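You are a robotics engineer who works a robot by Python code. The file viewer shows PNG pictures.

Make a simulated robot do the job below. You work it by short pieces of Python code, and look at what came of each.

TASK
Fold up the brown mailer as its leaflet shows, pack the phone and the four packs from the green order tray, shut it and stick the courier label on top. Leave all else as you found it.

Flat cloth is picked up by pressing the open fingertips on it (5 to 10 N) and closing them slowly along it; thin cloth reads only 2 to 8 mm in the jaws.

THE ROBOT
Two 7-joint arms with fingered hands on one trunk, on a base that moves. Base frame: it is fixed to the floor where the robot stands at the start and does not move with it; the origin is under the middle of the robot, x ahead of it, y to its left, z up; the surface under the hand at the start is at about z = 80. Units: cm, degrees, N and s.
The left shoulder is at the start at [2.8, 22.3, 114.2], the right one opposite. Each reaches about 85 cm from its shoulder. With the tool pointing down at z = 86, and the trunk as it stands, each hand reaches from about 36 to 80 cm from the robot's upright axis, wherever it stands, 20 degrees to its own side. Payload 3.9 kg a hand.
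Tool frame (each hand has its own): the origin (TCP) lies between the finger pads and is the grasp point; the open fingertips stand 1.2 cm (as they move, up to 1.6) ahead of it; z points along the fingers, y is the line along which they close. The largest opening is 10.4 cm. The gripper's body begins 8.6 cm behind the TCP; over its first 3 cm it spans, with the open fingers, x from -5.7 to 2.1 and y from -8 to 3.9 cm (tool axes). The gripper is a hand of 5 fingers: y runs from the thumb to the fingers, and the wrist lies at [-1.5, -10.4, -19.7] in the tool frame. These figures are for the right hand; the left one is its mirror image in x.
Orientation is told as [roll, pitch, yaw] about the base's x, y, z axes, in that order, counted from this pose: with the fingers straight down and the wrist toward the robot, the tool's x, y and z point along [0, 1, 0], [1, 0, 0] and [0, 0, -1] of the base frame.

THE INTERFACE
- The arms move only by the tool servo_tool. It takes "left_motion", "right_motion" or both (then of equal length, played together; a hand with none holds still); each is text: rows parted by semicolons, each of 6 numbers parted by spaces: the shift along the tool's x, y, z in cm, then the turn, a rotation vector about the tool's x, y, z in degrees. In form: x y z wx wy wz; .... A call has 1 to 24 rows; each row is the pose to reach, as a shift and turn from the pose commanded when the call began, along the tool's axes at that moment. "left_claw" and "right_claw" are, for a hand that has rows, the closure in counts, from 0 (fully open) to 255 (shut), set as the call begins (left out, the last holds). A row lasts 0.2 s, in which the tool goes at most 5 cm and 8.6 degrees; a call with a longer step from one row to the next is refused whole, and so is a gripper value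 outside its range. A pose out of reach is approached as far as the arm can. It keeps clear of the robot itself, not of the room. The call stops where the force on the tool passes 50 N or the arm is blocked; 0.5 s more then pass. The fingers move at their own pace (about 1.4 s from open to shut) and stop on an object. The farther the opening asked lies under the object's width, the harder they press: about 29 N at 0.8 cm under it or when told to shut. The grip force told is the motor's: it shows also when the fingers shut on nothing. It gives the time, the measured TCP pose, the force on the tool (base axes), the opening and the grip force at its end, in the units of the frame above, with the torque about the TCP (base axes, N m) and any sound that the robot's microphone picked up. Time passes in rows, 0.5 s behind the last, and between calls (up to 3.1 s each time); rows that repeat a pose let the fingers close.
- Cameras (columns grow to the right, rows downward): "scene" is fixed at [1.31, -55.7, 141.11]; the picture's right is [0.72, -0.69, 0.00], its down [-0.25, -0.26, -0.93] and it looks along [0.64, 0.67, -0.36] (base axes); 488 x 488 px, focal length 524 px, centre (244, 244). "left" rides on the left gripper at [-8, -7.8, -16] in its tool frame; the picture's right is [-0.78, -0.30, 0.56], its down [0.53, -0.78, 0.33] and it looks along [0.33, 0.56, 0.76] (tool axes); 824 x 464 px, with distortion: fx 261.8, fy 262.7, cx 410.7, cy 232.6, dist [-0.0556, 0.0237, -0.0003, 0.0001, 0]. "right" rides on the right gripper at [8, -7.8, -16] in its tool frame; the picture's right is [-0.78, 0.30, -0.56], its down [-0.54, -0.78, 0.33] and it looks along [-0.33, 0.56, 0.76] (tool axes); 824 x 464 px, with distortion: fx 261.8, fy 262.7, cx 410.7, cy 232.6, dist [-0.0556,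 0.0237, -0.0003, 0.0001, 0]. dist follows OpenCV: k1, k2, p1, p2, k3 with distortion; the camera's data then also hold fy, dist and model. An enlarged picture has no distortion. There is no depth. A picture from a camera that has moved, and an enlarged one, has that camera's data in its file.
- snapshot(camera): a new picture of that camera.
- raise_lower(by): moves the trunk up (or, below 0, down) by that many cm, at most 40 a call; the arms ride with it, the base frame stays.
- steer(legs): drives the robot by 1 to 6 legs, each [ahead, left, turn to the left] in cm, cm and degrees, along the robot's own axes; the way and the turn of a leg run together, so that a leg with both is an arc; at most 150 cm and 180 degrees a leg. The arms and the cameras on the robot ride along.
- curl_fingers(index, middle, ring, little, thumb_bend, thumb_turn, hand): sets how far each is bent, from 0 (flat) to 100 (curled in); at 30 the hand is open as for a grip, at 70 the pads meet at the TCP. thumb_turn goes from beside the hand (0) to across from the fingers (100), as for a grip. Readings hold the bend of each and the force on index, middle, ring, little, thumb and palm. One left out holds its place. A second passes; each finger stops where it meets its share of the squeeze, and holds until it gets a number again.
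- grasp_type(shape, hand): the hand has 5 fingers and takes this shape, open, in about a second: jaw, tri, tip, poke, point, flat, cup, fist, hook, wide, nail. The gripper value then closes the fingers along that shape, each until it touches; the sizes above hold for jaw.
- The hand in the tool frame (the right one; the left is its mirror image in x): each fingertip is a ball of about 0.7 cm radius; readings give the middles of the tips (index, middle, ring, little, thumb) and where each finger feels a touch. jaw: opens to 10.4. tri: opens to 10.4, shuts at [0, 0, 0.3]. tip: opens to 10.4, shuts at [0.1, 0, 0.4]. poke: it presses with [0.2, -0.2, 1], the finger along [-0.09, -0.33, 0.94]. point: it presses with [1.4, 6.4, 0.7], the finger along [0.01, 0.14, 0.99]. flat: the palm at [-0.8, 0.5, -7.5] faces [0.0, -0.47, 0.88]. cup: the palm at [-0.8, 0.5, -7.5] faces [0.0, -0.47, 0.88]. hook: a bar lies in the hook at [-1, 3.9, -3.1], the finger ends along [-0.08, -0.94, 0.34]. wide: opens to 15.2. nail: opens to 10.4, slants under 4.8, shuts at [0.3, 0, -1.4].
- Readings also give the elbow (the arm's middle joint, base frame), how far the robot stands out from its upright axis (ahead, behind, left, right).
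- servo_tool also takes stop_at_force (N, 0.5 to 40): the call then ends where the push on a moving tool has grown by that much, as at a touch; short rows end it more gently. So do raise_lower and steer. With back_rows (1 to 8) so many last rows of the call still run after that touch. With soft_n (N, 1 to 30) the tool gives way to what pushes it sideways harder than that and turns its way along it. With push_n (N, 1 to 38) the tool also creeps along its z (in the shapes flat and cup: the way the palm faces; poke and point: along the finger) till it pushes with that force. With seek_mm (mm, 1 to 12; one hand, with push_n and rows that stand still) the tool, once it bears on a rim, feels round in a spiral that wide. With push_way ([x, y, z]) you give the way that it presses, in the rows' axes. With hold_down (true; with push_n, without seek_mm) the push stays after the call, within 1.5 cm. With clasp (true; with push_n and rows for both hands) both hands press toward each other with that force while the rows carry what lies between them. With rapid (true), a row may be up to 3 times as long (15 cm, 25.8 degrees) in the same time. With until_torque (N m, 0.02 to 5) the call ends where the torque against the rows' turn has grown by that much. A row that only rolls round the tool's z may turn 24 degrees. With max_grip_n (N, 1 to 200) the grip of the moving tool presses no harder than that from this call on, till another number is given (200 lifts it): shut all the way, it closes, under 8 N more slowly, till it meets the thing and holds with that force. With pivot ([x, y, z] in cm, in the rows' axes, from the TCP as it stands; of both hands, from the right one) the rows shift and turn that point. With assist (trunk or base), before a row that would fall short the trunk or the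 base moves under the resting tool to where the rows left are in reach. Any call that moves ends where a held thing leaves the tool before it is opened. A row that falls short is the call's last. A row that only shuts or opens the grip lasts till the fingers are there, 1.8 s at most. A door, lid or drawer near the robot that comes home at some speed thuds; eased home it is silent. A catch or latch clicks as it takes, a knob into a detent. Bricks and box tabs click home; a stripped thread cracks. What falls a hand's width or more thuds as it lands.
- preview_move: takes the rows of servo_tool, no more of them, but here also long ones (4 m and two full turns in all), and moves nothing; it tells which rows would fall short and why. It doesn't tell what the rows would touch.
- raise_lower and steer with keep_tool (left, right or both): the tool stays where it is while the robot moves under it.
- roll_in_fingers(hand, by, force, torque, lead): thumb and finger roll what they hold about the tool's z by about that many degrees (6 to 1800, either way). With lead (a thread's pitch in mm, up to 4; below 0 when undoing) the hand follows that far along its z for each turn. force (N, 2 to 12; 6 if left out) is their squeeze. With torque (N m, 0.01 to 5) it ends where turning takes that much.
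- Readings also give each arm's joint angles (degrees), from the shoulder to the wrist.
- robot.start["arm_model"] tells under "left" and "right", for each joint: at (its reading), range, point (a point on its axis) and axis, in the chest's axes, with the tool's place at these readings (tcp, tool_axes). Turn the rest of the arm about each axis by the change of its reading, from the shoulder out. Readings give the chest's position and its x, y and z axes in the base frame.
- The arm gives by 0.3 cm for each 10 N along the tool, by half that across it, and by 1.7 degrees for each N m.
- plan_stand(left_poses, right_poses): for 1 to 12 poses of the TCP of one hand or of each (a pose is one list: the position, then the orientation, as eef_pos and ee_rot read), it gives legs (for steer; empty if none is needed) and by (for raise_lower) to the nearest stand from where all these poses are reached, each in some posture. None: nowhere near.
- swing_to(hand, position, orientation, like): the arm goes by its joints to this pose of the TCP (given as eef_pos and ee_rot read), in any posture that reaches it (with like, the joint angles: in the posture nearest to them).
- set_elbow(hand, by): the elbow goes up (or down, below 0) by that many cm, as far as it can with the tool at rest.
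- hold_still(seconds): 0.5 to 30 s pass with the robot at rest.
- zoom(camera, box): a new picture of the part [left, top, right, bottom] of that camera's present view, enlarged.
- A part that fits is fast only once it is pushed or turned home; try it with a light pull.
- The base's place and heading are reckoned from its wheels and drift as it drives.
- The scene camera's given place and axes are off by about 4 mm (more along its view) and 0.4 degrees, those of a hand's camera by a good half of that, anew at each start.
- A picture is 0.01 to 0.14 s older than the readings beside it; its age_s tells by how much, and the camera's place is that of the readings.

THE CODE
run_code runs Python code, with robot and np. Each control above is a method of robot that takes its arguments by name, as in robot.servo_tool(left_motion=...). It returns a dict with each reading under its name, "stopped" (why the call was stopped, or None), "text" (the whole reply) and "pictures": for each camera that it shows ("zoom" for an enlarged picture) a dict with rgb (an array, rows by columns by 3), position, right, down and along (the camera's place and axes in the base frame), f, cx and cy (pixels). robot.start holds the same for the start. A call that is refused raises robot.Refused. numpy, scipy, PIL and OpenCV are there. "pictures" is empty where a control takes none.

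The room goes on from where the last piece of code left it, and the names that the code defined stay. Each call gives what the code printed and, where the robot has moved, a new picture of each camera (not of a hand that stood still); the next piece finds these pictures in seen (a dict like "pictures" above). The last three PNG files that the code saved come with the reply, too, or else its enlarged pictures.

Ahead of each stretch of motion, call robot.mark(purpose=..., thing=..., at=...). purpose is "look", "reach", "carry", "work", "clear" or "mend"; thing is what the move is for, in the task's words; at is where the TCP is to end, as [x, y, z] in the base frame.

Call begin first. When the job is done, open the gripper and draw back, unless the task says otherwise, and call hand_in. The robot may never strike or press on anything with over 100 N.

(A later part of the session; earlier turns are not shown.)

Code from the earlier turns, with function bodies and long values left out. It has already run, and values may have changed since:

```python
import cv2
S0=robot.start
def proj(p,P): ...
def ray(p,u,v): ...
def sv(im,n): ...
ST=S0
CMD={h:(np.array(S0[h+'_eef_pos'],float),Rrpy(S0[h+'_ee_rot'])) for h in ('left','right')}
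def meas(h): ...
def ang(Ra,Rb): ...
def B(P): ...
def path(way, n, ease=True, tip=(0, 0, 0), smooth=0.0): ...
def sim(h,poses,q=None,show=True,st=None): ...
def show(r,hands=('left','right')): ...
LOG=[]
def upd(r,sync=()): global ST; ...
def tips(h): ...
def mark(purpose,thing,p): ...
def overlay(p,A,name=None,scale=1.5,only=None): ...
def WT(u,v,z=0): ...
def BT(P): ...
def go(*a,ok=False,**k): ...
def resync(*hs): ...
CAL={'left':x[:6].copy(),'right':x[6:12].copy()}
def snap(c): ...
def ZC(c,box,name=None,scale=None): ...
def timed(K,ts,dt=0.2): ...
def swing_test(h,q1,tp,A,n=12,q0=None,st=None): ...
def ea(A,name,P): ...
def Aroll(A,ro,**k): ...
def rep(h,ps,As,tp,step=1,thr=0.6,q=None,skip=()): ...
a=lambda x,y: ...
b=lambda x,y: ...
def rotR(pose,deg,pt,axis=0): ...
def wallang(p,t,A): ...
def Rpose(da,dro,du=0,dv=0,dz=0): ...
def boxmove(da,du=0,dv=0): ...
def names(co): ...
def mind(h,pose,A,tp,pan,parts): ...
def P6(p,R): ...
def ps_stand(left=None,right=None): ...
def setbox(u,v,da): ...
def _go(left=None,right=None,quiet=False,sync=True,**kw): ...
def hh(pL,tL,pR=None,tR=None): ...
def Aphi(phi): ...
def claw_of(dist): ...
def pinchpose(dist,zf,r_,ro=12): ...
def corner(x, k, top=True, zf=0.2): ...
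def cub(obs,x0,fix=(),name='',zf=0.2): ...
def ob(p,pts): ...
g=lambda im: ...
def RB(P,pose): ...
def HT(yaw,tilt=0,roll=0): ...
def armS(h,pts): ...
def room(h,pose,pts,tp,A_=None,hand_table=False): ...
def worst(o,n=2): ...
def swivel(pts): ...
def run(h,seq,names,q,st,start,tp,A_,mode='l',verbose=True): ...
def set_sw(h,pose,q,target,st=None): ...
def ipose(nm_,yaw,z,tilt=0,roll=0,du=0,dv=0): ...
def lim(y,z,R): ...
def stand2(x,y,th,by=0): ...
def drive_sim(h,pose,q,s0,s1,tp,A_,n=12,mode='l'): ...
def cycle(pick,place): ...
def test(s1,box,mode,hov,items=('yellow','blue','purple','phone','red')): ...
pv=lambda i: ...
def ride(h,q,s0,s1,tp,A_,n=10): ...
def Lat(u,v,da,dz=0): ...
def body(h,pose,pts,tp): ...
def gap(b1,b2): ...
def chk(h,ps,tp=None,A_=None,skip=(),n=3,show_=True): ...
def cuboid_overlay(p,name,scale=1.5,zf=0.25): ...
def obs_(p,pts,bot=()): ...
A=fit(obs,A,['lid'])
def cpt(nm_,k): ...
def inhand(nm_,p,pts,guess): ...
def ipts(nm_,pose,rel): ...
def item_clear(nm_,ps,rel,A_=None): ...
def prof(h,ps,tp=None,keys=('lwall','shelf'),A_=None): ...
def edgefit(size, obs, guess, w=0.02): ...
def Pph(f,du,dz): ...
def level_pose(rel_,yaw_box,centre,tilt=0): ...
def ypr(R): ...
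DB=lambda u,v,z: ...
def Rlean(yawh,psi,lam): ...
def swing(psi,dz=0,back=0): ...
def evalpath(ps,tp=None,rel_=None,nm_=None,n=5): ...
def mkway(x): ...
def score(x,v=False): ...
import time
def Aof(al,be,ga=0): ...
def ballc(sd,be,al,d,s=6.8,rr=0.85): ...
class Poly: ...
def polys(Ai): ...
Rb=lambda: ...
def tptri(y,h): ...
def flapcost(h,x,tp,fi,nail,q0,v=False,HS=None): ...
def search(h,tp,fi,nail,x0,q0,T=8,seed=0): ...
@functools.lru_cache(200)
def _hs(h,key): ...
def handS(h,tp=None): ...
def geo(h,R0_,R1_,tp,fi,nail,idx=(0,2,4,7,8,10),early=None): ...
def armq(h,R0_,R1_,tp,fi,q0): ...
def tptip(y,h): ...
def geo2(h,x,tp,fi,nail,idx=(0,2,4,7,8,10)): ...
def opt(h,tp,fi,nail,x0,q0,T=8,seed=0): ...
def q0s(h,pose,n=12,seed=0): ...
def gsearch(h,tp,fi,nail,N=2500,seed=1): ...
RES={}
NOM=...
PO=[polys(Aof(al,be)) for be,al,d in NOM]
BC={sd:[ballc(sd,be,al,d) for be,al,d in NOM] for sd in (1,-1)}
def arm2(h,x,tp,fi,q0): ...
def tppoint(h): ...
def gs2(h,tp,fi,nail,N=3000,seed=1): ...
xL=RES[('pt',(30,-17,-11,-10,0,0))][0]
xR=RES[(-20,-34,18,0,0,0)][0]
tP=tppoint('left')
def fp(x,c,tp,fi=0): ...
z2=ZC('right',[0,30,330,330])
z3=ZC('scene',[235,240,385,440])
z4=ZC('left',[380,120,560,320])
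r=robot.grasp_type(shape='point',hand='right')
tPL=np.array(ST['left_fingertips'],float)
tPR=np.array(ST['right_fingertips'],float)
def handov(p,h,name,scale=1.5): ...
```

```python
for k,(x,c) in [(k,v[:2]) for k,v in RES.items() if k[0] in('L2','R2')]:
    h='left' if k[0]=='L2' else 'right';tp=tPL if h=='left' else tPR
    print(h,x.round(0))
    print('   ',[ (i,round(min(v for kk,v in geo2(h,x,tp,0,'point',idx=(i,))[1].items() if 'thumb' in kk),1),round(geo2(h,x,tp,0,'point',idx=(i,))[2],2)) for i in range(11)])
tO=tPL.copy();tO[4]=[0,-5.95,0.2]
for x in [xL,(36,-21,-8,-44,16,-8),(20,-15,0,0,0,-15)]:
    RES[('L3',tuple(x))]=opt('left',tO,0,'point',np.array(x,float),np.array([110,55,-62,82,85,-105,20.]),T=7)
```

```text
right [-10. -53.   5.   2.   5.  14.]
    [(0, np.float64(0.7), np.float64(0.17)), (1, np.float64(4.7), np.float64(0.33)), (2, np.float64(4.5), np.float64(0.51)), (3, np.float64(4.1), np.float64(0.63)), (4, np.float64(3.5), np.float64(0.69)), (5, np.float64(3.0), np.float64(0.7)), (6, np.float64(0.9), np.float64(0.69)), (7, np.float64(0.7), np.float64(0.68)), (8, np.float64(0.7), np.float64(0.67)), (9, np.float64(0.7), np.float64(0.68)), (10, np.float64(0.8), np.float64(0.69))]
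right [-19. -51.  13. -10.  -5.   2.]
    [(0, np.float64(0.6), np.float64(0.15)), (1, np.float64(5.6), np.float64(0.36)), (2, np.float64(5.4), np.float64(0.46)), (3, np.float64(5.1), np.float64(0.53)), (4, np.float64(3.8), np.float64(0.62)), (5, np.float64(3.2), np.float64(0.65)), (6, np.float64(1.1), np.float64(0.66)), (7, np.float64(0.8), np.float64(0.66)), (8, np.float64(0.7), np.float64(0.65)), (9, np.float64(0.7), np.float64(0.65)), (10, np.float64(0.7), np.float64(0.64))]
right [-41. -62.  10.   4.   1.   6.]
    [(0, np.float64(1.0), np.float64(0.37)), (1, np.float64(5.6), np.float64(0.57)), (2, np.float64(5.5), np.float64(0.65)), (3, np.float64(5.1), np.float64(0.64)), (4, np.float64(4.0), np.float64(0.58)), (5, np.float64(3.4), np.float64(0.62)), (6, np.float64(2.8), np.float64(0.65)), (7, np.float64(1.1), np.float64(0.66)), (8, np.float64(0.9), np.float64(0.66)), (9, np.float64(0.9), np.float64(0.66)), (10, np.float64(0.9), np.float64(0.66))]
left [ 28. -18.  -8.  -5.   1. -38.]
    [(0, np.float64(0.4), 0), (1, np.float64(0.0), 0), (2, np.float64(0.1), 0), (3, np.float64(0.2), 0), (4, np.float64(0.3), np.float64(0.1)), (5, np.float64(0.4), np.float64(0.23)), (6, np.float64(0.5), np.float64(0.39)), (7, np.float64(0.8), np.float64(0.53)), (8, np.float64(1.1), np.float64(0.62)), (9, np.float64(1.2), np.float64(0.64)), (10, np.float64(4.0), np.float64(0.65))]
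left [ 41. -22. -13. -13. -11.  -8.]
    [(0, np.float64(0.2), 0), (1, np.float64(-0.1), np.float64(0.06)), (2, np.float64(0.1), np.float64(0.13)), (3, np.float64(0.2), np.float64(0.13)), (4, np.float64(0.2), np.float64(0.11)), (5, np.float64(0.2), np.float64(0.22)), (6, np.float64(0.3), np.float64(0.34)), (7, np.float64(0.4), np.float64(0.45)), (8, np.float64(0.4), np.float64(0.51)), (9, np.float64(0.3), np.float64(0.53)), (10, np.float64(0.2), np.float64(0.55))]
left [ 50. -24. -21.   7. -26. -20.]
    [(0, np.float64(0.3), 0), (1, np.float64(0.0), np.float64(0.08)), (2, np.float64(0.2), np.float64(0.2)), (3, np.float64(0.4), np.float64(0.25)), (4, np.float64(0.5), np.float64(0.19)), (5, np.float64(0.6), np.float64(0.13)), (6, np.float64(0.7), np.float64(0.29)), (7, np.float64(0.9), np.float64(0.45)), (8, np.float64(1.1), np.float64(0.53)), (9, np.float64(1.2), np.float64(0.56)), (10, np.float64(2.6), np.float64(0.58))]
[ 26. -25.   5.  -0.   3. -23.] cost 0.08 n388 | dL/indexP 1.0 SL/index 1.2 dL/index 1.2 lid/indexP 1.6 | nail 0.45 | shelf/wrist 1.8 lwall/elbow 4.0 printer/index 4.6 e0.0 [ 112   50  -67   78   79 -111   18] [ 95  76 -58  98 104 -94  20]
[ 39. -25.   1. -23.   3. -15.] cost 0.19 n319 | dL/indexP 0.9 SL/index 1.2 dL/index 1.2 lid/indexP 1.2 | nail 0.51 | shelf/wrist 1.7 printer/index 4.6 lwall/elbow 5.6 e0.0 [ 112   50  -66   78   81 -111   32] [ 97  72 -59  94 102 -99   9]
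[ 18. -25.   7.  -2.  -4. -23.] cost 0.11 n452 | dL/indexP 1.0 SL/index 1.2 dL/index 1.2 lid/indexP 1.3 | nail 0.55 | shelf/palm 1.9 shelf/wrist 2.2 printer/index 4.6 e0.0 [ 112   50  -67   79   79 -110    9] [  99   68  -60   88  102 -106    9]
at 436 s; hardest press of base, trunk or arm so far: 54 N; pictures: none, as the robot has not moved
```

```python
tOR=tPR.copy();tOR[4]=[0,-5.95,0.2]
for x in [xR,(-10,-31,16,-20,0,0),(-30,-37,20,0,0,0)]:
    RES[('R3',tuple(x))]=opt('right',tOR,0,'point',np.array(x,float),np.array([128,3,-82,110,-88,92,-20.]),T=7)
for i in range(160,170):
    l=LOG[i];print(i,l['t'],l['left_shape'],l['left_bend'],np.round(l['left_fingertips'][4],1))
print(S0['left_bend'],LOG[17]['left_bend'],LOG[149]['left_bend'])
```

```text
[-19. -46.   4.  -3.  -2.   5.] cost 0.02 n398 | SR/index 1.2 dR/indexP 1.2 dR/index 1.2 lid/indexM 1.2 | nail 0.55 | chest 2.8 bin/elbow 6.1 btray/index 9.3 e0.0 [122   8 -75  90 -68  97 -42] [119  -1 -79  96 -76  84 -27]
[-12. -46.  11. -18.  -5.   0.] cost 0.05 n365 | tuck/thumbM 1.0 SR/index 1.2 dR/index 1.2 lid/indexM 1.6 | nail 0.59 | chest 1.8 bin/elbow 4.8 btray/index 9.3 e0.0 [120  13 -74  98 -72  92 -47] [119   1 -80 100 -79  80 -17]
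[-29. -44.   5.   7.  -4.   2.] cost 0.02 n448 | tuck/thumbM 1.1 dR/indexP 1.1 lid/indexP 1.1 SR/index 1.2 | nail 0.52 | chest 1.9 bin/elbow 6.5 btray/index 9.3 e0.0 [123   7 -76  92 -71  96 -29] [119  -2 -79  94 -76  86 -28]
160 387.2 tri [42.0, 42.0, 97.0, 98.0, 42.0, 99.0] [ 0.  -4.5  0.3]
161 390.5 tri [42.0, 42.0, 98.0, 99.0, 40.0, 99.0] [ 0.  -4.5  0.3]
162 393.7 tri [30.0, 30.0, 95.0, 96.0, 29.0, 97.0] [-0.1 -6.   0.2]
163 395.0 fingers [72.0, 75.0, 95.0, 96.0, 33.0, 97.0] [-0.1 -6.   0.2]
164 396.4 fingers [82.0, 93.0, 95.0, 96.0, 33.0, 98.0] [-0.1 -6.   0.2]
165 398.6 fingers [95.0, 95.0, 95.0, 96.0, 18.0, 100.0] [ 0.7 -5.6  0.1]
166 399.5 fingers [95.0, 95.0, 95.0, 96.0, 34.0, 100.0] [ 0.8 -4.9  0.3]
167 400.2 fingers [95.0, 95.0, 95.0, 96.0, 33.0, 100.0] [ 1.1 -4.5  0.3]
168 401.0 fingers [95.0, 95.0, 95.0, 96.0, 35.0, 100.0] [ 0.7 -4.3  0.4]
169 402.8 fingers [95.0, 95.0, 95.0, 96.0, 36.0, 100.0] [ 0.7 -4.3  0.4]
[30.0, 30.0, 30.0, 30.0, 30.0, 97.0] [15.0, 15.0, 13.0, 4.0, 0.0, 100.0] [30.0, 29.0, 93.0, 92.0, 34.0, 97.0]
at 436 s; hardest press of base, trunk or arm so far: 54 N; pictures: none, as the robot has not moved
```

```python
r=robot.curl_fingers(thumb_bend=28,thumb_turn=100,hand='left');upd(r)
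r=robot.curl_fingers(thumb_bend=28,thumb_turn=100,hand='right');upd(r);show(r)
print(ST['left_fingertips'],ST['left_bend']);print(ST['right_fingertips'],ST['right_bend'])
```

```text
t 439.3 stopped=None
 L box[-3.6  13.   20.89] rot[2.7, 17.8, -30.9] F[0.0, 0.9, 0.5] T[0.02, -0.01, -0.01] open 10.96 grip 0.1 ff[0.0, 0.0, 0.0, 0.0, 0.0, 0.1]
    q[ 116   61  -62   89   86 -110   16] elbow[52.34, 26.19, 104.45]
 R box[ 13.36 -24.54  14.15] rot[-0.8, -14.8, -43.9] F[0.3, 0.2, 0.1] T[0.04, 0.02, -0.02] open 10.93 grip 0.1 ff[0.0, 0.0, 0.1, 0.1, 0.0, 0.0]
    q[ 130   12  -90  122 -106  115  -56] elbow[35.28, -50.0, 114.19]
 extra {'left_mean force': [0.06, -0.01, 0.03], 'right_mean force': [-0.05, -0.1, -0.13], 'hardest press of base, trunk or arm so far': '54 N', 'stops so far': 1}
[[-1.41, 6.32, -0.01], [0.95, -0.64, -5.71], [2.47, -0.92, -6.27], [3.73, -0.99, -6.71], [0.04, -6.13, 0.08]] [29.0, 100.0, 100.0, 100.0, 30.0, 97.0]
[[1.42, 6.13, 0.08], [-0.88, -0.74, -5.69], [-2.52, -1.03, -6.29], [-3.64, -0.85, -6.55], [-0.03, -6.13, 0.08]] [29.0, 100.0, 100.0, 100.0, 28.0, 97.0]
at 439 s; hardest press of base, trunk or arm so far: 54 N; pictures: scene, right, left
```

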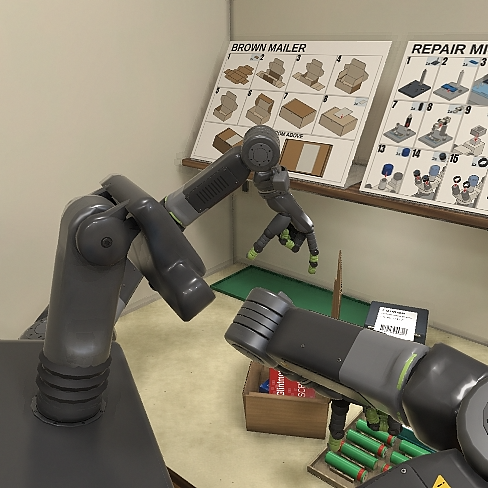

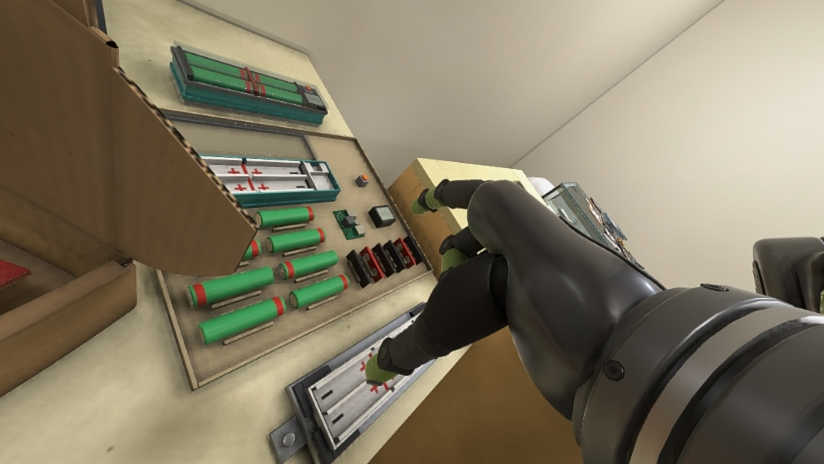

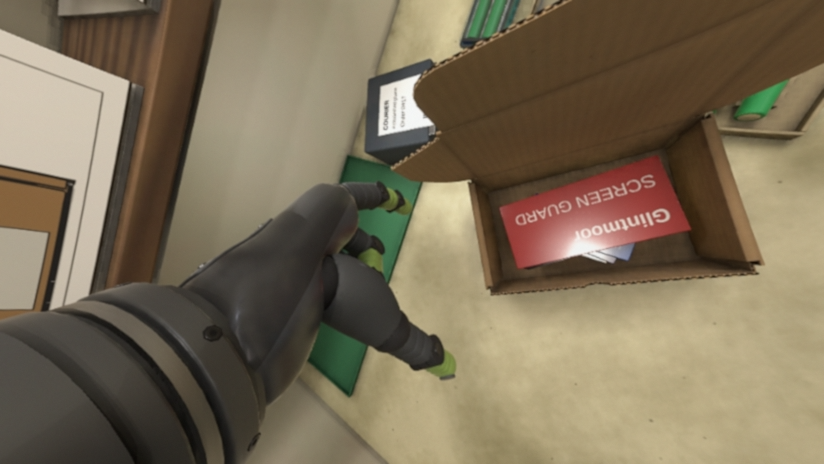

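```python
tPL=np.array(ST['left_fingertips'],float);tPR=np.array(ST['right_fingertips'],float)
print(B(CMD['right'][0]),B(CMD['left'][0]),ypr(CMD['right'][1]),B(tips('right')).round(1),B(tips('left')).round(1))
xL=np.array([24,-25,6,-2,1,-23.]);xR=np.array([-19,-46,4,-3,-2,5.])
for h,tp,x in (('left',tPL,xL),('right',tPR,xR)):
    c,mn,nl=geo2(h,x,tp,0,'point',idx=range(11));print(h,worst(mn,5),nl)
sL=fp(xL[:3],BC[1][0][0]+[0.8,0,0],tPL);sR=fp(xR[:3],BC[-1][0][0]+[0.8,0,0],tPR)
wL=[CMD['left'],fp((23,-21,5),(6.0,15.6,19.0),tPL),fp((24,-24,6),(8.8,15.3,17.6),tPL),sL]
wR=[CMD['right'],fp((-8,-22,2),(13.0,-20.0,15.0),tPR),fp((-17,-42,4),(9.6,-17.0,14.4),tPR),sR]
aL=path(wL,13,tip=tPL[0],smooth=0.2);aR=path(wR,13,tip=tPR[0],smooth=0.5)
chk('left',aL,tPL,A,n=6);chk('right',aR,tPR,A,n=6)
print([round(ang(a_[1],b_[1]),1) for a_,b_ in zip([CMD['right']]+aR,aR)])
oo=sim('right',aR);
print([hh(a_,tPL,b_,tPR) for a_,b_ in zip(aL,aR)][-1])
```

```text
[ 13.51492211 -24.09535958  13.82      ] [-3.54092933 12.95729567 21.01740937] [ 9.7 14.8 -0.8] [[ 19.  -22.1  15.6]
 [ 11.4 -25.7  19.5]
 [ 11.2 -27.4  20. ]
 [ 11.5 -28.5  20.3]
 [  7.5 -25.6  12.5]] [[ 2.5 14.  18.9]
 [-2.8 14.1 26.6]
 [-3.5 15.4 27.2]
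 [-3.9 16.6 27.7]
 [-9.  10.8 22.7]]
left dL/indexP 1.0 SL/index 1.2 dL/index 1.2 lid/indexP 1.5 tuck/palm 2.2 0.4969297161120537
right SR/index 1.2 dR/index 1.2 lid/indexM 1.3 lid/indexP 1.3 tuck/thumbM 1.3 0.5519353804497544
  chk left l [129  50 -94  77  93 -99  16] e0.0 sw 87 el [ 54  22 109] shelf/palm -0.2 dL/index 0.6 shelf/wrist 1.4 tuck/palm 3.3 printer/index 4.3 lid/indexP 4.6
  chk left m [ 113   49  -68   77   79 -110   16] e0.0 sw 70 el [ 56  20 104] shelf/palm -0.2 dL/index 0.6 shelf/wrist 1.4 tuck/palm 3.3 printer/index 4.3 lid/indexP 4.6
  chk right l [128  11 -84  90 -62  90 -46] e0.0 sw -100 el [ 36 -49 114] dR/index 0.6 lid/index 4.6 dR/thumbM 6.0 tuck/thumbB 6.2 dR/thumb 6.2 SR/index 7.4
  chk right m [116   8 -69  90 -74 103 -41] e0.0 sw -82 el [ 39 -49 108] dR/index 0.6 bin/elbow 3.3 lid/index 4.6 dR/thumbM 6.0 tuck/thumbB 6.2 dR/thumb 6.2
[np.float64(3.1), np.float64(4.1), np.float64(4.9), np.float64(5.6), np.float64(6.0), np.float64(6.3), np.float64(6.4), np.float64(6.3), np.float64(6.0), np.float64(5.6), np.float64(4.9), np.float64(4.1), np.float64(3.1)]
  r 0 [ 129.   11.  -89.  119. -104.  114.  -56.] err 0.0 elbow [ 36. -50. 114.] wrist [ 40. -20. 111.] 
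  r 2 [128.  11. -85. 114. -98. 114. -55.] err 0.0 elbow [ 36. -49. 113.] wrist [ 42. -20. 114.] 
  r 4 [126.  10. -80. 107. -90. 114. -52.] err 0.0 elbow [ 37. -49. 113.] wrist [ 44. -20. 117.] 
  r 6 [124.   9. -76. 101. -83. 113. -50.] err 0.0 elbow [ 37. -49. 112.] wrist [ 47. -21. 119.] 
  r 8 [121.   9. -73.  96. -78. 110. -46.] err 0.0 elbow [ 38. -49. 110.] wrist [ 49. -23. 120.] 
  r 10 [118.  10. -70.  93. -75. 106. -43.] err 0.0 elbow [ 38. -50. 109.] wrist [ 50. -24. 120.] 
  r 12 [116.   8. -69.  90. -74. 103. -41.] err 0.0 elbow [ 39. -49. 108.] wrist [ 52. -24. 120.] 
('cam', 'cam', 11.3)
at 439 s; hardest press of base, trunk or arm so far: 54 N; pictures: scene
```

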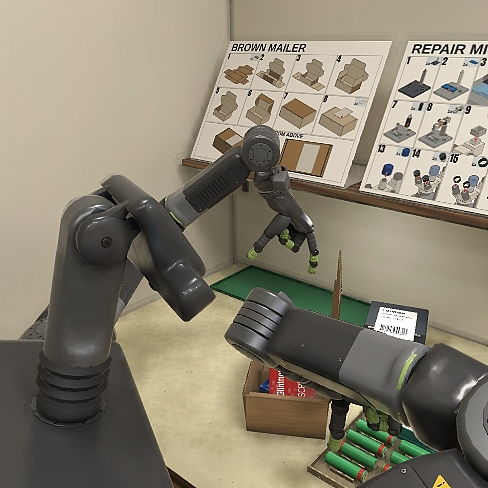

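```python
pl=snap('left');ps=snap('scene')
def drawline(im,p,P0,P1,col,scale):
    P=np.linspace(P0,P1,40);uv=proj(p,P);ok=(np.abs(uv).max(1)<3000)
    cv2.polylines(im,[np.round(((uv[ok]+.5)*scale-.5)*8).astype(np.int32)],False,col,1,cv2.LINE_AA,3)
zs=ZC('scene',[230,130,390,260])
for p,n,sc in ((pl,'a.png',1.5),(zs,'b.png',2)):
    im=cv2.resize(np.ascontiguousarray(p['rgb']),None,fx=sc,fy=sc,interpolation=cv2.INTER_CUBIC)
    for z,col in ((31.6,(255,0,0)),(34.6,(0,255,255))): drawline(im,p,WT(29.3,-40,z),WT(29.3,28,z),col,sc)
    sv(im,n)
print(BT(np.array(pl['position'])),B(WT(-4,-42.3,14.1)))
```

```text
[ 11.97515154 -14.12680025  38.14830649] [ 13.15331675 -24.63706469  14.1       ]
at 439 s; hardest press of base, trunk or arm so far: 54 N; pictures: a.png, b.png
```

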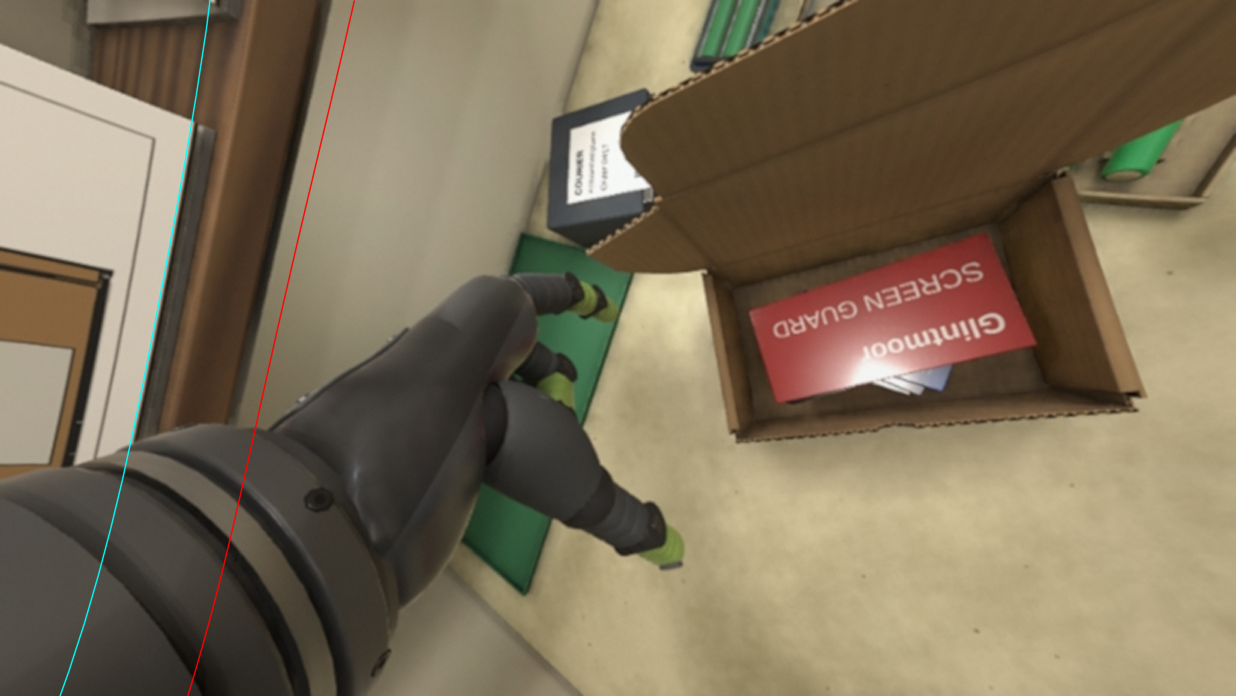

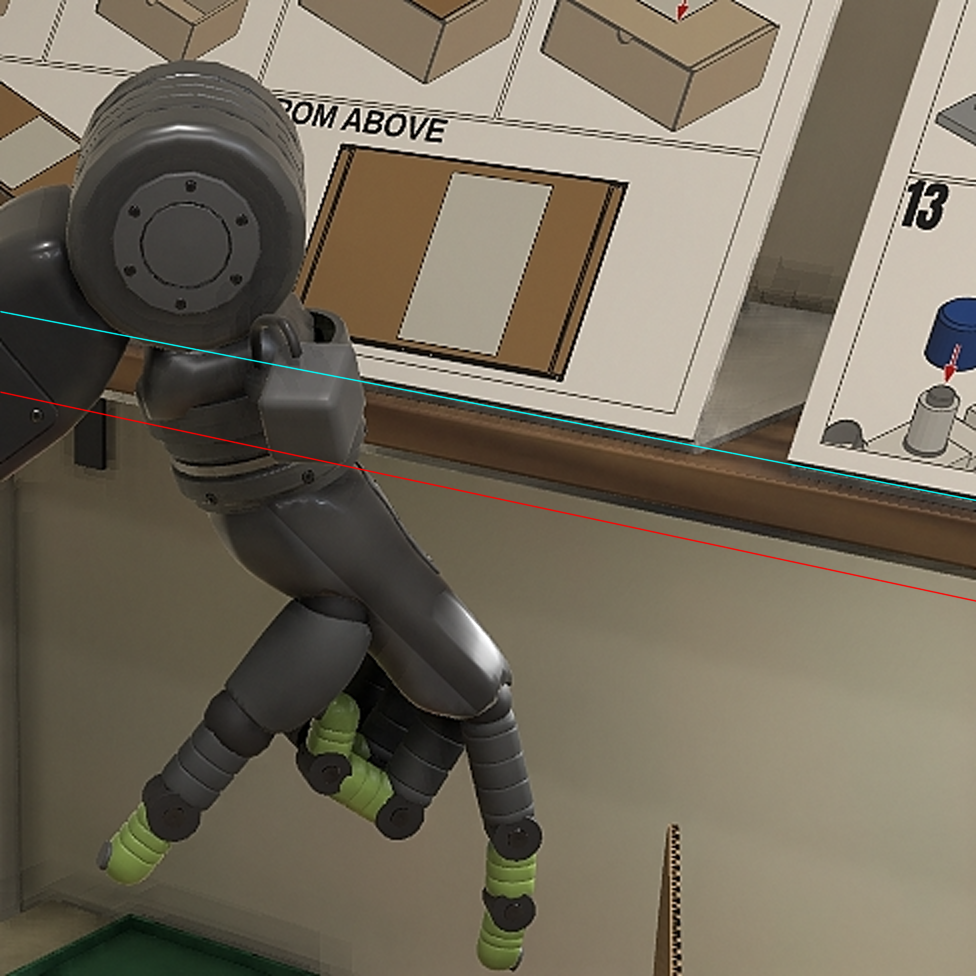

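```python
def uzline(obs):
    M=[];y=[]
    for p,uv in obs:
        o,d=ray(p,*uv);o2=BT(o);d2=BT(o+d)-o2;n=np.array([d2[2],-d2[0]]);n/=np.linalg.norm(n);M.append(n);y.append(n@o2[[0,2]])
    return np.linalg.lstsq(np.array(M),np.array(y),rcond=None)[0]
c15=lambda x,y:((x+.5)/1.5-.5,(y+.5)/1.5-.5);c2=lambda x,y:((x+.5)/2-.5,(y+.5)/2-.5)
print('lower edge',uzline([(pl,c15(296,110)),(pl,c15(249,300)),(zs,c2(500,470)),(zs,c2(900,553))]))
print('upper edge',uzline([(pl,c15(240,110)),(pl,c15(200,300)),(zs,c2(500,427)),(zs,c2(900,508))]))
print('leaflet bottom',uzline([(pl,c15(190,130)),(pl,c15(152,330)),(zs,c2(500,404)),(zs,c2(690,440))]))
resync('right')
def evalL(z,show_=False):
    w=[CMD['left'],fp(z[0:3],z[3:6],tPL),fp(z[6:9],z[9:12],tPL),sL];ps_=path(w,13,tip=tPL[0],smooth=0.2)
    nm,P,r=handS('left',tPL);cs=99;cf=99
    for p,R in ps_:
        X=p+P@R.T;T=BT(X);d=np.linalg.norm(np.maximum(0,np.c_[29.3-T[:,0],31.6-T[:,2]]),axis=1)-r;cs=min(cs,d.min())
        Xb=B(X);cf=min(cf,min((PO[0][k].d(Xb)-r).min() for k in('dL','lid','tuck')))
    rot=sum(ang(w[i][1],w[i+1][1]) for i in range(3));ln=sum(np.linalg.norm(w[i][0]-w[i+1][0]) for i in range(3))
    c=max(0,2.0-cs)**2+6*max(0,0.8-cf)**2+0.002*rot+0.01*ln
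    if show_: print(z.round(1),cs,cf,rot,ln)
    return c,ps_
xL=np.array([20,-24,9,2,0,-26.]);print(worst(geo2('left',xL,tPL,0,'point',idx=range(11))[1],4),geo2('left',xL,tPL,0,'point',idx=range(11))[2])
sL=fp(xL[:3],BC[1][0][0]+[0.8,0,0],tPL)
z=np.array([20,-18,10,5.5,15.8,18.2,20,-20,12,8.4,16,16.4]);best=evalL(z)[0];rng=np.random.default_rng(0);t_=time.time()
while time.time()-t_<25:
    y=z+rng.normal(size=12)*np.tile([4,4,4,.4,.4,.4],2)*(rng.random(12)<.4)*rng.choice([.4,1,2]);c=evalL(y)[0]
    if c<best: best,z=c,y
c,aL=evalL(z,True);chk('left',aL,tPL,A,n=6)
```

```text
lower edge [29.44312336 32.49065873]
upper edge [32.60100972 32.90100076]
leaflet bottom [30.57359047 34.35040002]
dL/indexP 1.0 SL/index 1.2 dL/index 1.2 lid/indexP 1.5 0.4969297161120537
[ 31.1  -9.6   6.9   6.8  15.9  19.1  30.  -10.9   7.1   8.4  15.9  17.4] 1.9812481902923005 0.7967314199769444 29.502773217413882 8.593044809936476
  chk left l [ 123   51  -85   79   86 -102   13] e0.0 sw 81 el [ 54  22 108] dL/index 0.5 shelf/palm 2.0 tuck/palm 2.8 lid/indexP 4.2 printer/index 4.3 lid/index 4.9
  chk left m [ 113   49  -69   79   78 -109   12] e0.0 sw 71 el [ 56  21 104] dL/index 0.5 shelf/palm 2.0 tuck/palm 2.8 lid/indexP 4.2 printer/index 4.3 lid/index 4.9
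at 439 s; hardest press of base, trunk or arm so far: 54 N; pictures: scene
```

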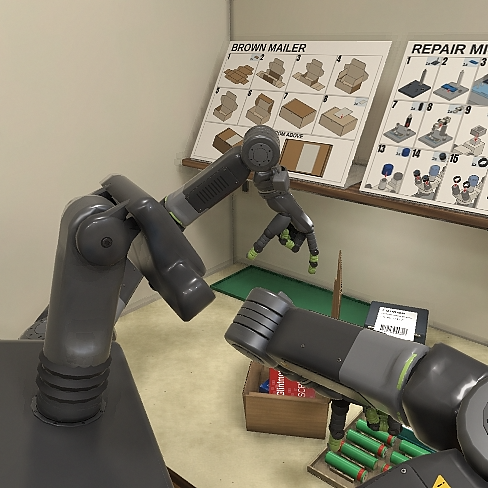

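```python
sR=fp(xR[:3],BC[-1][0][0]+[1.0,-0.1,0],tPR)
wR=[CMD['right'],fp((-8,-22,2),(13.0,-20.0,15.0),tPR),fp((-17,-42,4),(9.8,-17.0,14.4),tPR),sR]
aR=path(wR,13,tip=tPR[0],smooth=0.5)
ok,c=chk('right',aR,tPR,A,n=4);assert ok and c>0.4
mark('reach','dust flaps of the mailer lid',aL[-1][0])
r=go(left=aL,right=aR)
print(B(tips('left')[0]),B(tips('right')[0]))
```

```text
chk right l [129  11 -85  90 -62  90 -46] e0.0 sw -100 el [ 36 -49 114] dR/index 0.8 lid/index 4.8 dR/thumbM 6.1 tuck/thumbB 6.2
  chk right m [116   8 -69  90 -74 103 -41] e0.0 sw -82 el [ 39 -49 108] dR/index 0.8 bin/elbow 3.3 lid/index 4.8 dR/thumbM 6.1
  [left off [ 0.13 -0.03 -0.08] 0.3 deg]
  [right off [0.11 0.05 0.  ] 0.3 deg]
t 442.3 stopped=None
 L box[ 2.66 14.06 16.75] rot[9.6, 23.6, -29.7] F[-0.5, 0.2, -1.0] T[0.03, -0.01, 0.01] open 10.97 grip 0.1 ff[0.0, 0.0, 0.1, 0.1, 0.0, 0.0]
    q[ 115   50  -71   79   79 -108   13] elbow[55.24, 20.98, 105.04]
 R box[  4.02 -15.26  18.44] rot[5.7, 45.6, -68.9] F[-1.0, -0.2, -0.7] T[0.0, -0.03, 0.0] open 10.93 grip 0.0 ff[0.0, 0.0, 0.0, 0.1, 0.1, 0.0]
    q[130  11 -86  90 -61  89 -46] elbow[35.44, -49.28, 114.27]
 extra {"left joints allow a turn about the tool's z of": [60.0, -100.0], "right joints allow a turn about the tool's z of": [290.0, -120.0], 'hardest press of base, trunk or arm so far': '54 N', 'stops so far': 1}
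[ 8.43288759 15.11457682 14.01335228] [  8.57204653 -15.02366486  14.10326251]
at 442 s; hardest press of base, trunk or arm so far: 54 N; pictures: scene, right, left
```

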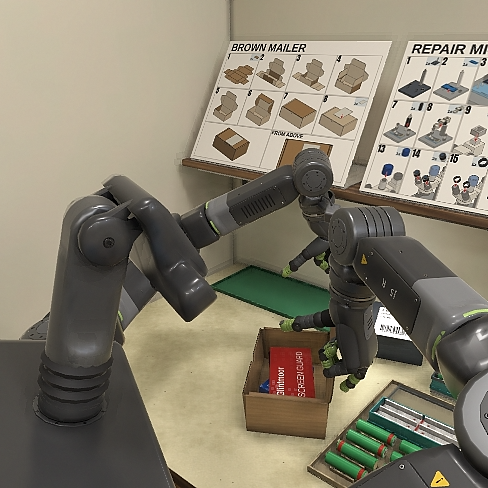

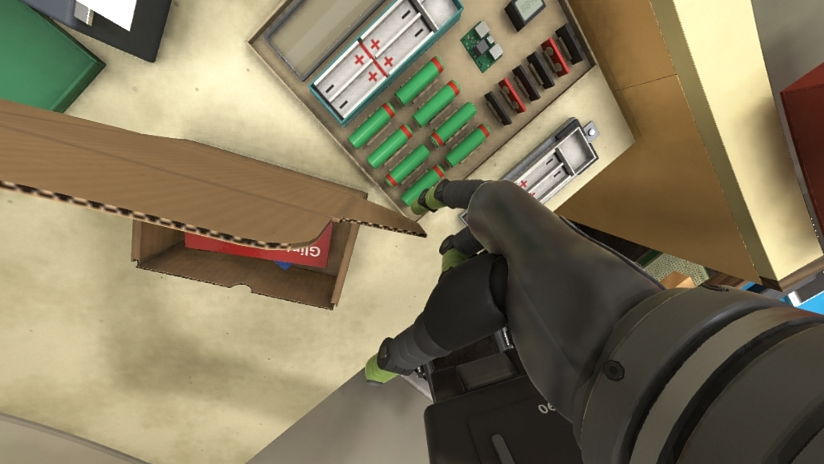

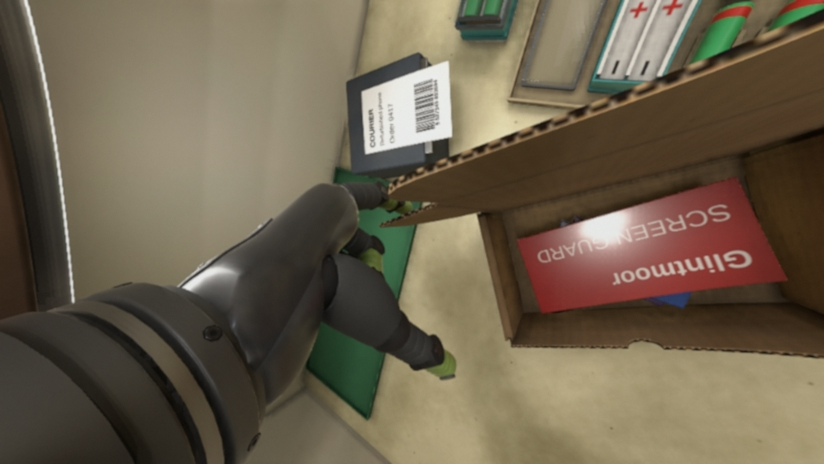

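```python
LAB2=ZC('left',[320,30,490,200]);LAB2r=ZC('right',[0,0,200,110])
zl=ZC('left',[340,120,600,300]);zr=ZC('right',[250,130,520,330]);zs=ZC('scene',[230,290,400,450])
overlay(zl,A,'a.png',1.5);overlay(zr,A,'b.png',1.5);overlay(zs,A,'c.png',2)
```

```text
at 442 s; hardest press of base, trunk or arm so far: 54 N; pictures: a.png, b.png, c.png
```

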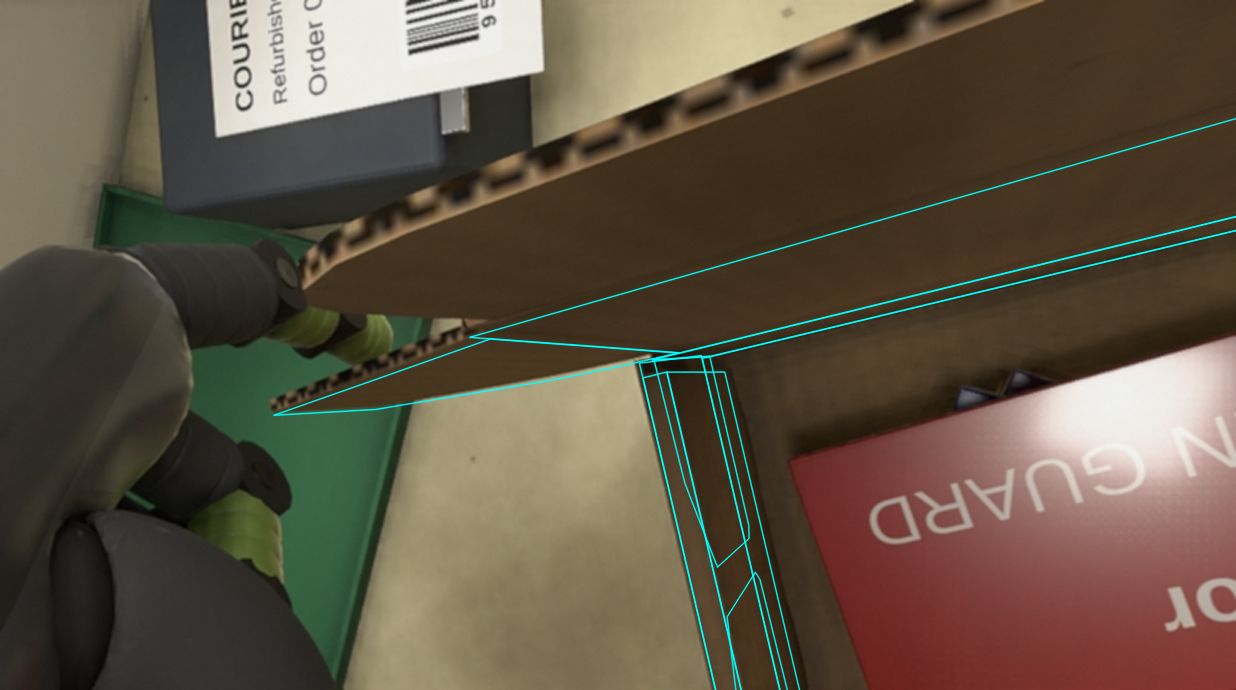

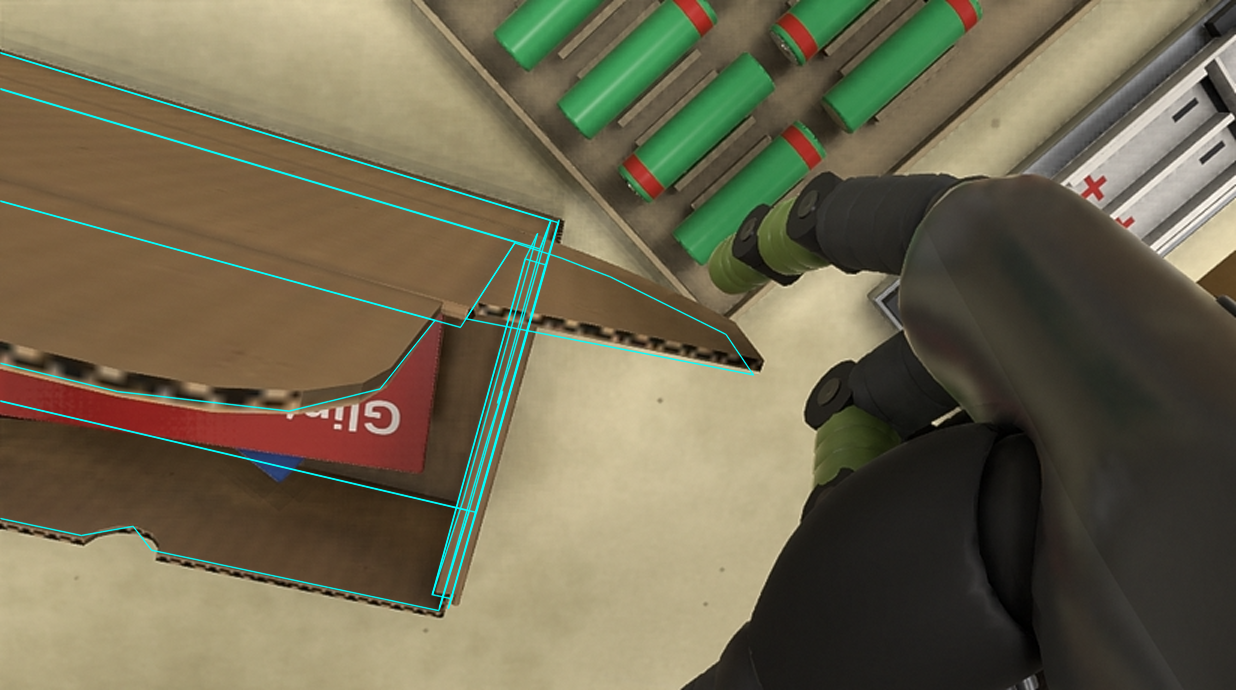

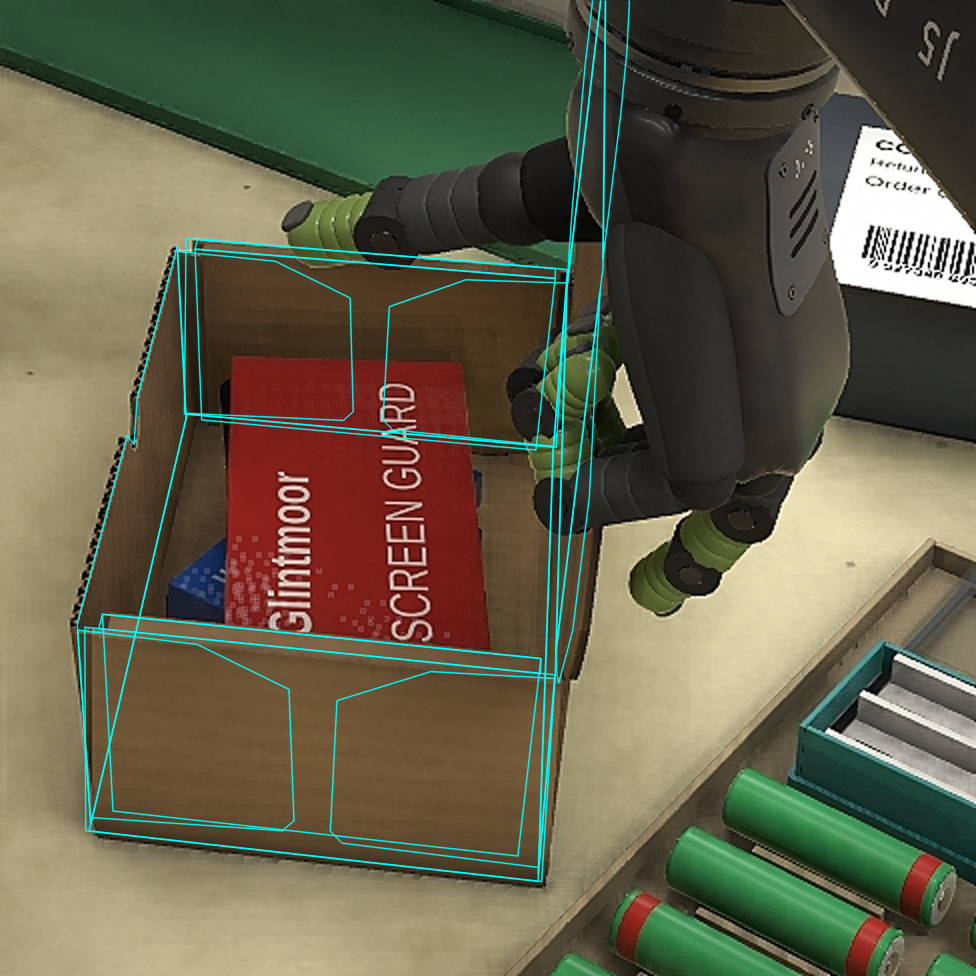

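```python
NOM[8:]=[(95,69,4.1),(95,56,4.0),(94,43,3.95)]
BC={sd:[ballc(sd,be,al,d) for be,al,d in NOM] for sd in (1,-1)}
def KP(h,i):
    x,tp,sd=(xL,tPL,1) if h=='left' else (xR,tPR,-1)
    return fp(x[:3]+x[3:]*i/10,BC[sd][i][0],tp)
ts=[0,0.4,0.85,1.25,1.55,1.85,2.15,2.45,2.75,3.0]
fL=timed([CMD['left']]+[KP('left',i) for i in range(9)],ts);fR=timed([CMD['right']]+[KP('right',i) for i in range(9)],ts)
okL,cL=chk('left',fL,tPL,None,n=3);okR,cR=chk('right',fR,tPR,None,n=3);print([hh(a_,tPL,b_,tPR) for a_,b_ in zip(fL,fR)][-1])
assert okL and okR and min(cL,cR)>1.2
mark('work','dust flaps of the mailer lid',fL[-1][0])
r=go(left=fL,right=fR)
print(B(tips('left')[0]),B(tips('right')[0]),ST['left_fingertips'][0],ST['right_fingertips'][0],r.get('left_touch'),r.get('right_touch'))
An=Aof(69,95)
overlay(snap('left'),An,'a.png',1.5);overlay(snap('right'),An,'b.png',1.5);overlay(ZC('scene',[210,250,410,450]),An,'c.png',2)
```

```text
chk left l [121  70 -83  93 106 -97  17] e0.0 sw 77 el [ 49  30 104] shelf/palm 2.2 shelf/wrist 3.6 printer/index 4.4
  chk left m [ 107   69  -64   93  101 -103   18] e0.0 sw 69 el [ 50  30 101] shelf/palm 2.2 shelf/wrist 3.6 printer/index 4.4
  chk right l [131   0 -87  91 -64  79 -34] e0.0 sw -107 el [ 38 -44 115] bin/upper 8.4 btray/index 9.6 btray2/index 12.0
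  chk right m [131   0 -87  91 -64  79 -34] e0.0 sw -107 el [ 38 -44 115] bin/upper 8.4 btray/index 9.6 btray2/index 12.0
('cam', 'cam', 11.5)
  [left off [0.15 0.23 0.27] 1.7 deg]
  [right off [ 0.12 -0.12 -0.11] 1.2 deg]
t 445.8 stopped=None
 L box[-5.93 10.1  14.65] rot[-13.6, 23.0, -36.2] F[6.9, 5.5, 4.1] T[-0.3, 0.14, 0.42] open 11.00 grip 5.9 ff[5.5, 4.3, 0.0, 0.0, 0.1, 1.3]
    q[ 105   69  -62   93  101 -103   20] elbow[49.23, 29.99, 101.32]
 R box[ -4.13 -10.6   16.39] rot[11.2, 46.1, -67.6] F[-3.0, -3.8, 5.1] T[-0.43, -0.1, -0.29] open 11.36 grip 4.4 ff[3.2, 5.6, 0.0, 0.0, 0.1, 0.1]
    q[131   0 -87  91 -64  80 -34] elbow[37.62, -43.65, 115.04]
 extra {'left_touch': [[-1.12, 3.03, -6.47], [0.53, 3.55, -6.12], None, None, None], 'right_touch': [[1.3, 6.23, 0.15], [-0.6, 3.17, -4.17], None, None, None], "left joints allow a turn about the tool's z of": [70.0, -110.0], "right joints allow a turn about the tool's z of": [360.0, -250.0], 'hardest press of base, trunk or arm so far': '54 N', 'stops so far': 1}
[5.79484903e-03 1.07011735e+01 1.24136991e+01] [  0.98698684 -10.53124568  11.83174726] [-1.24, 6.25, 0.07] [1.35, 6.72, -0.15] [[-1.12, 3.03, -6.47], [0.53, 3.55, -6.12], None, None, None] [[1.3, 6.23, 0.15], [-0.6, 3.17, -4.17], None, None, None]
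at 446 s; hardest press of base, trunk or arm so far: 54 N; pictures: scene, right, left, a.png, b.png, c.png
```

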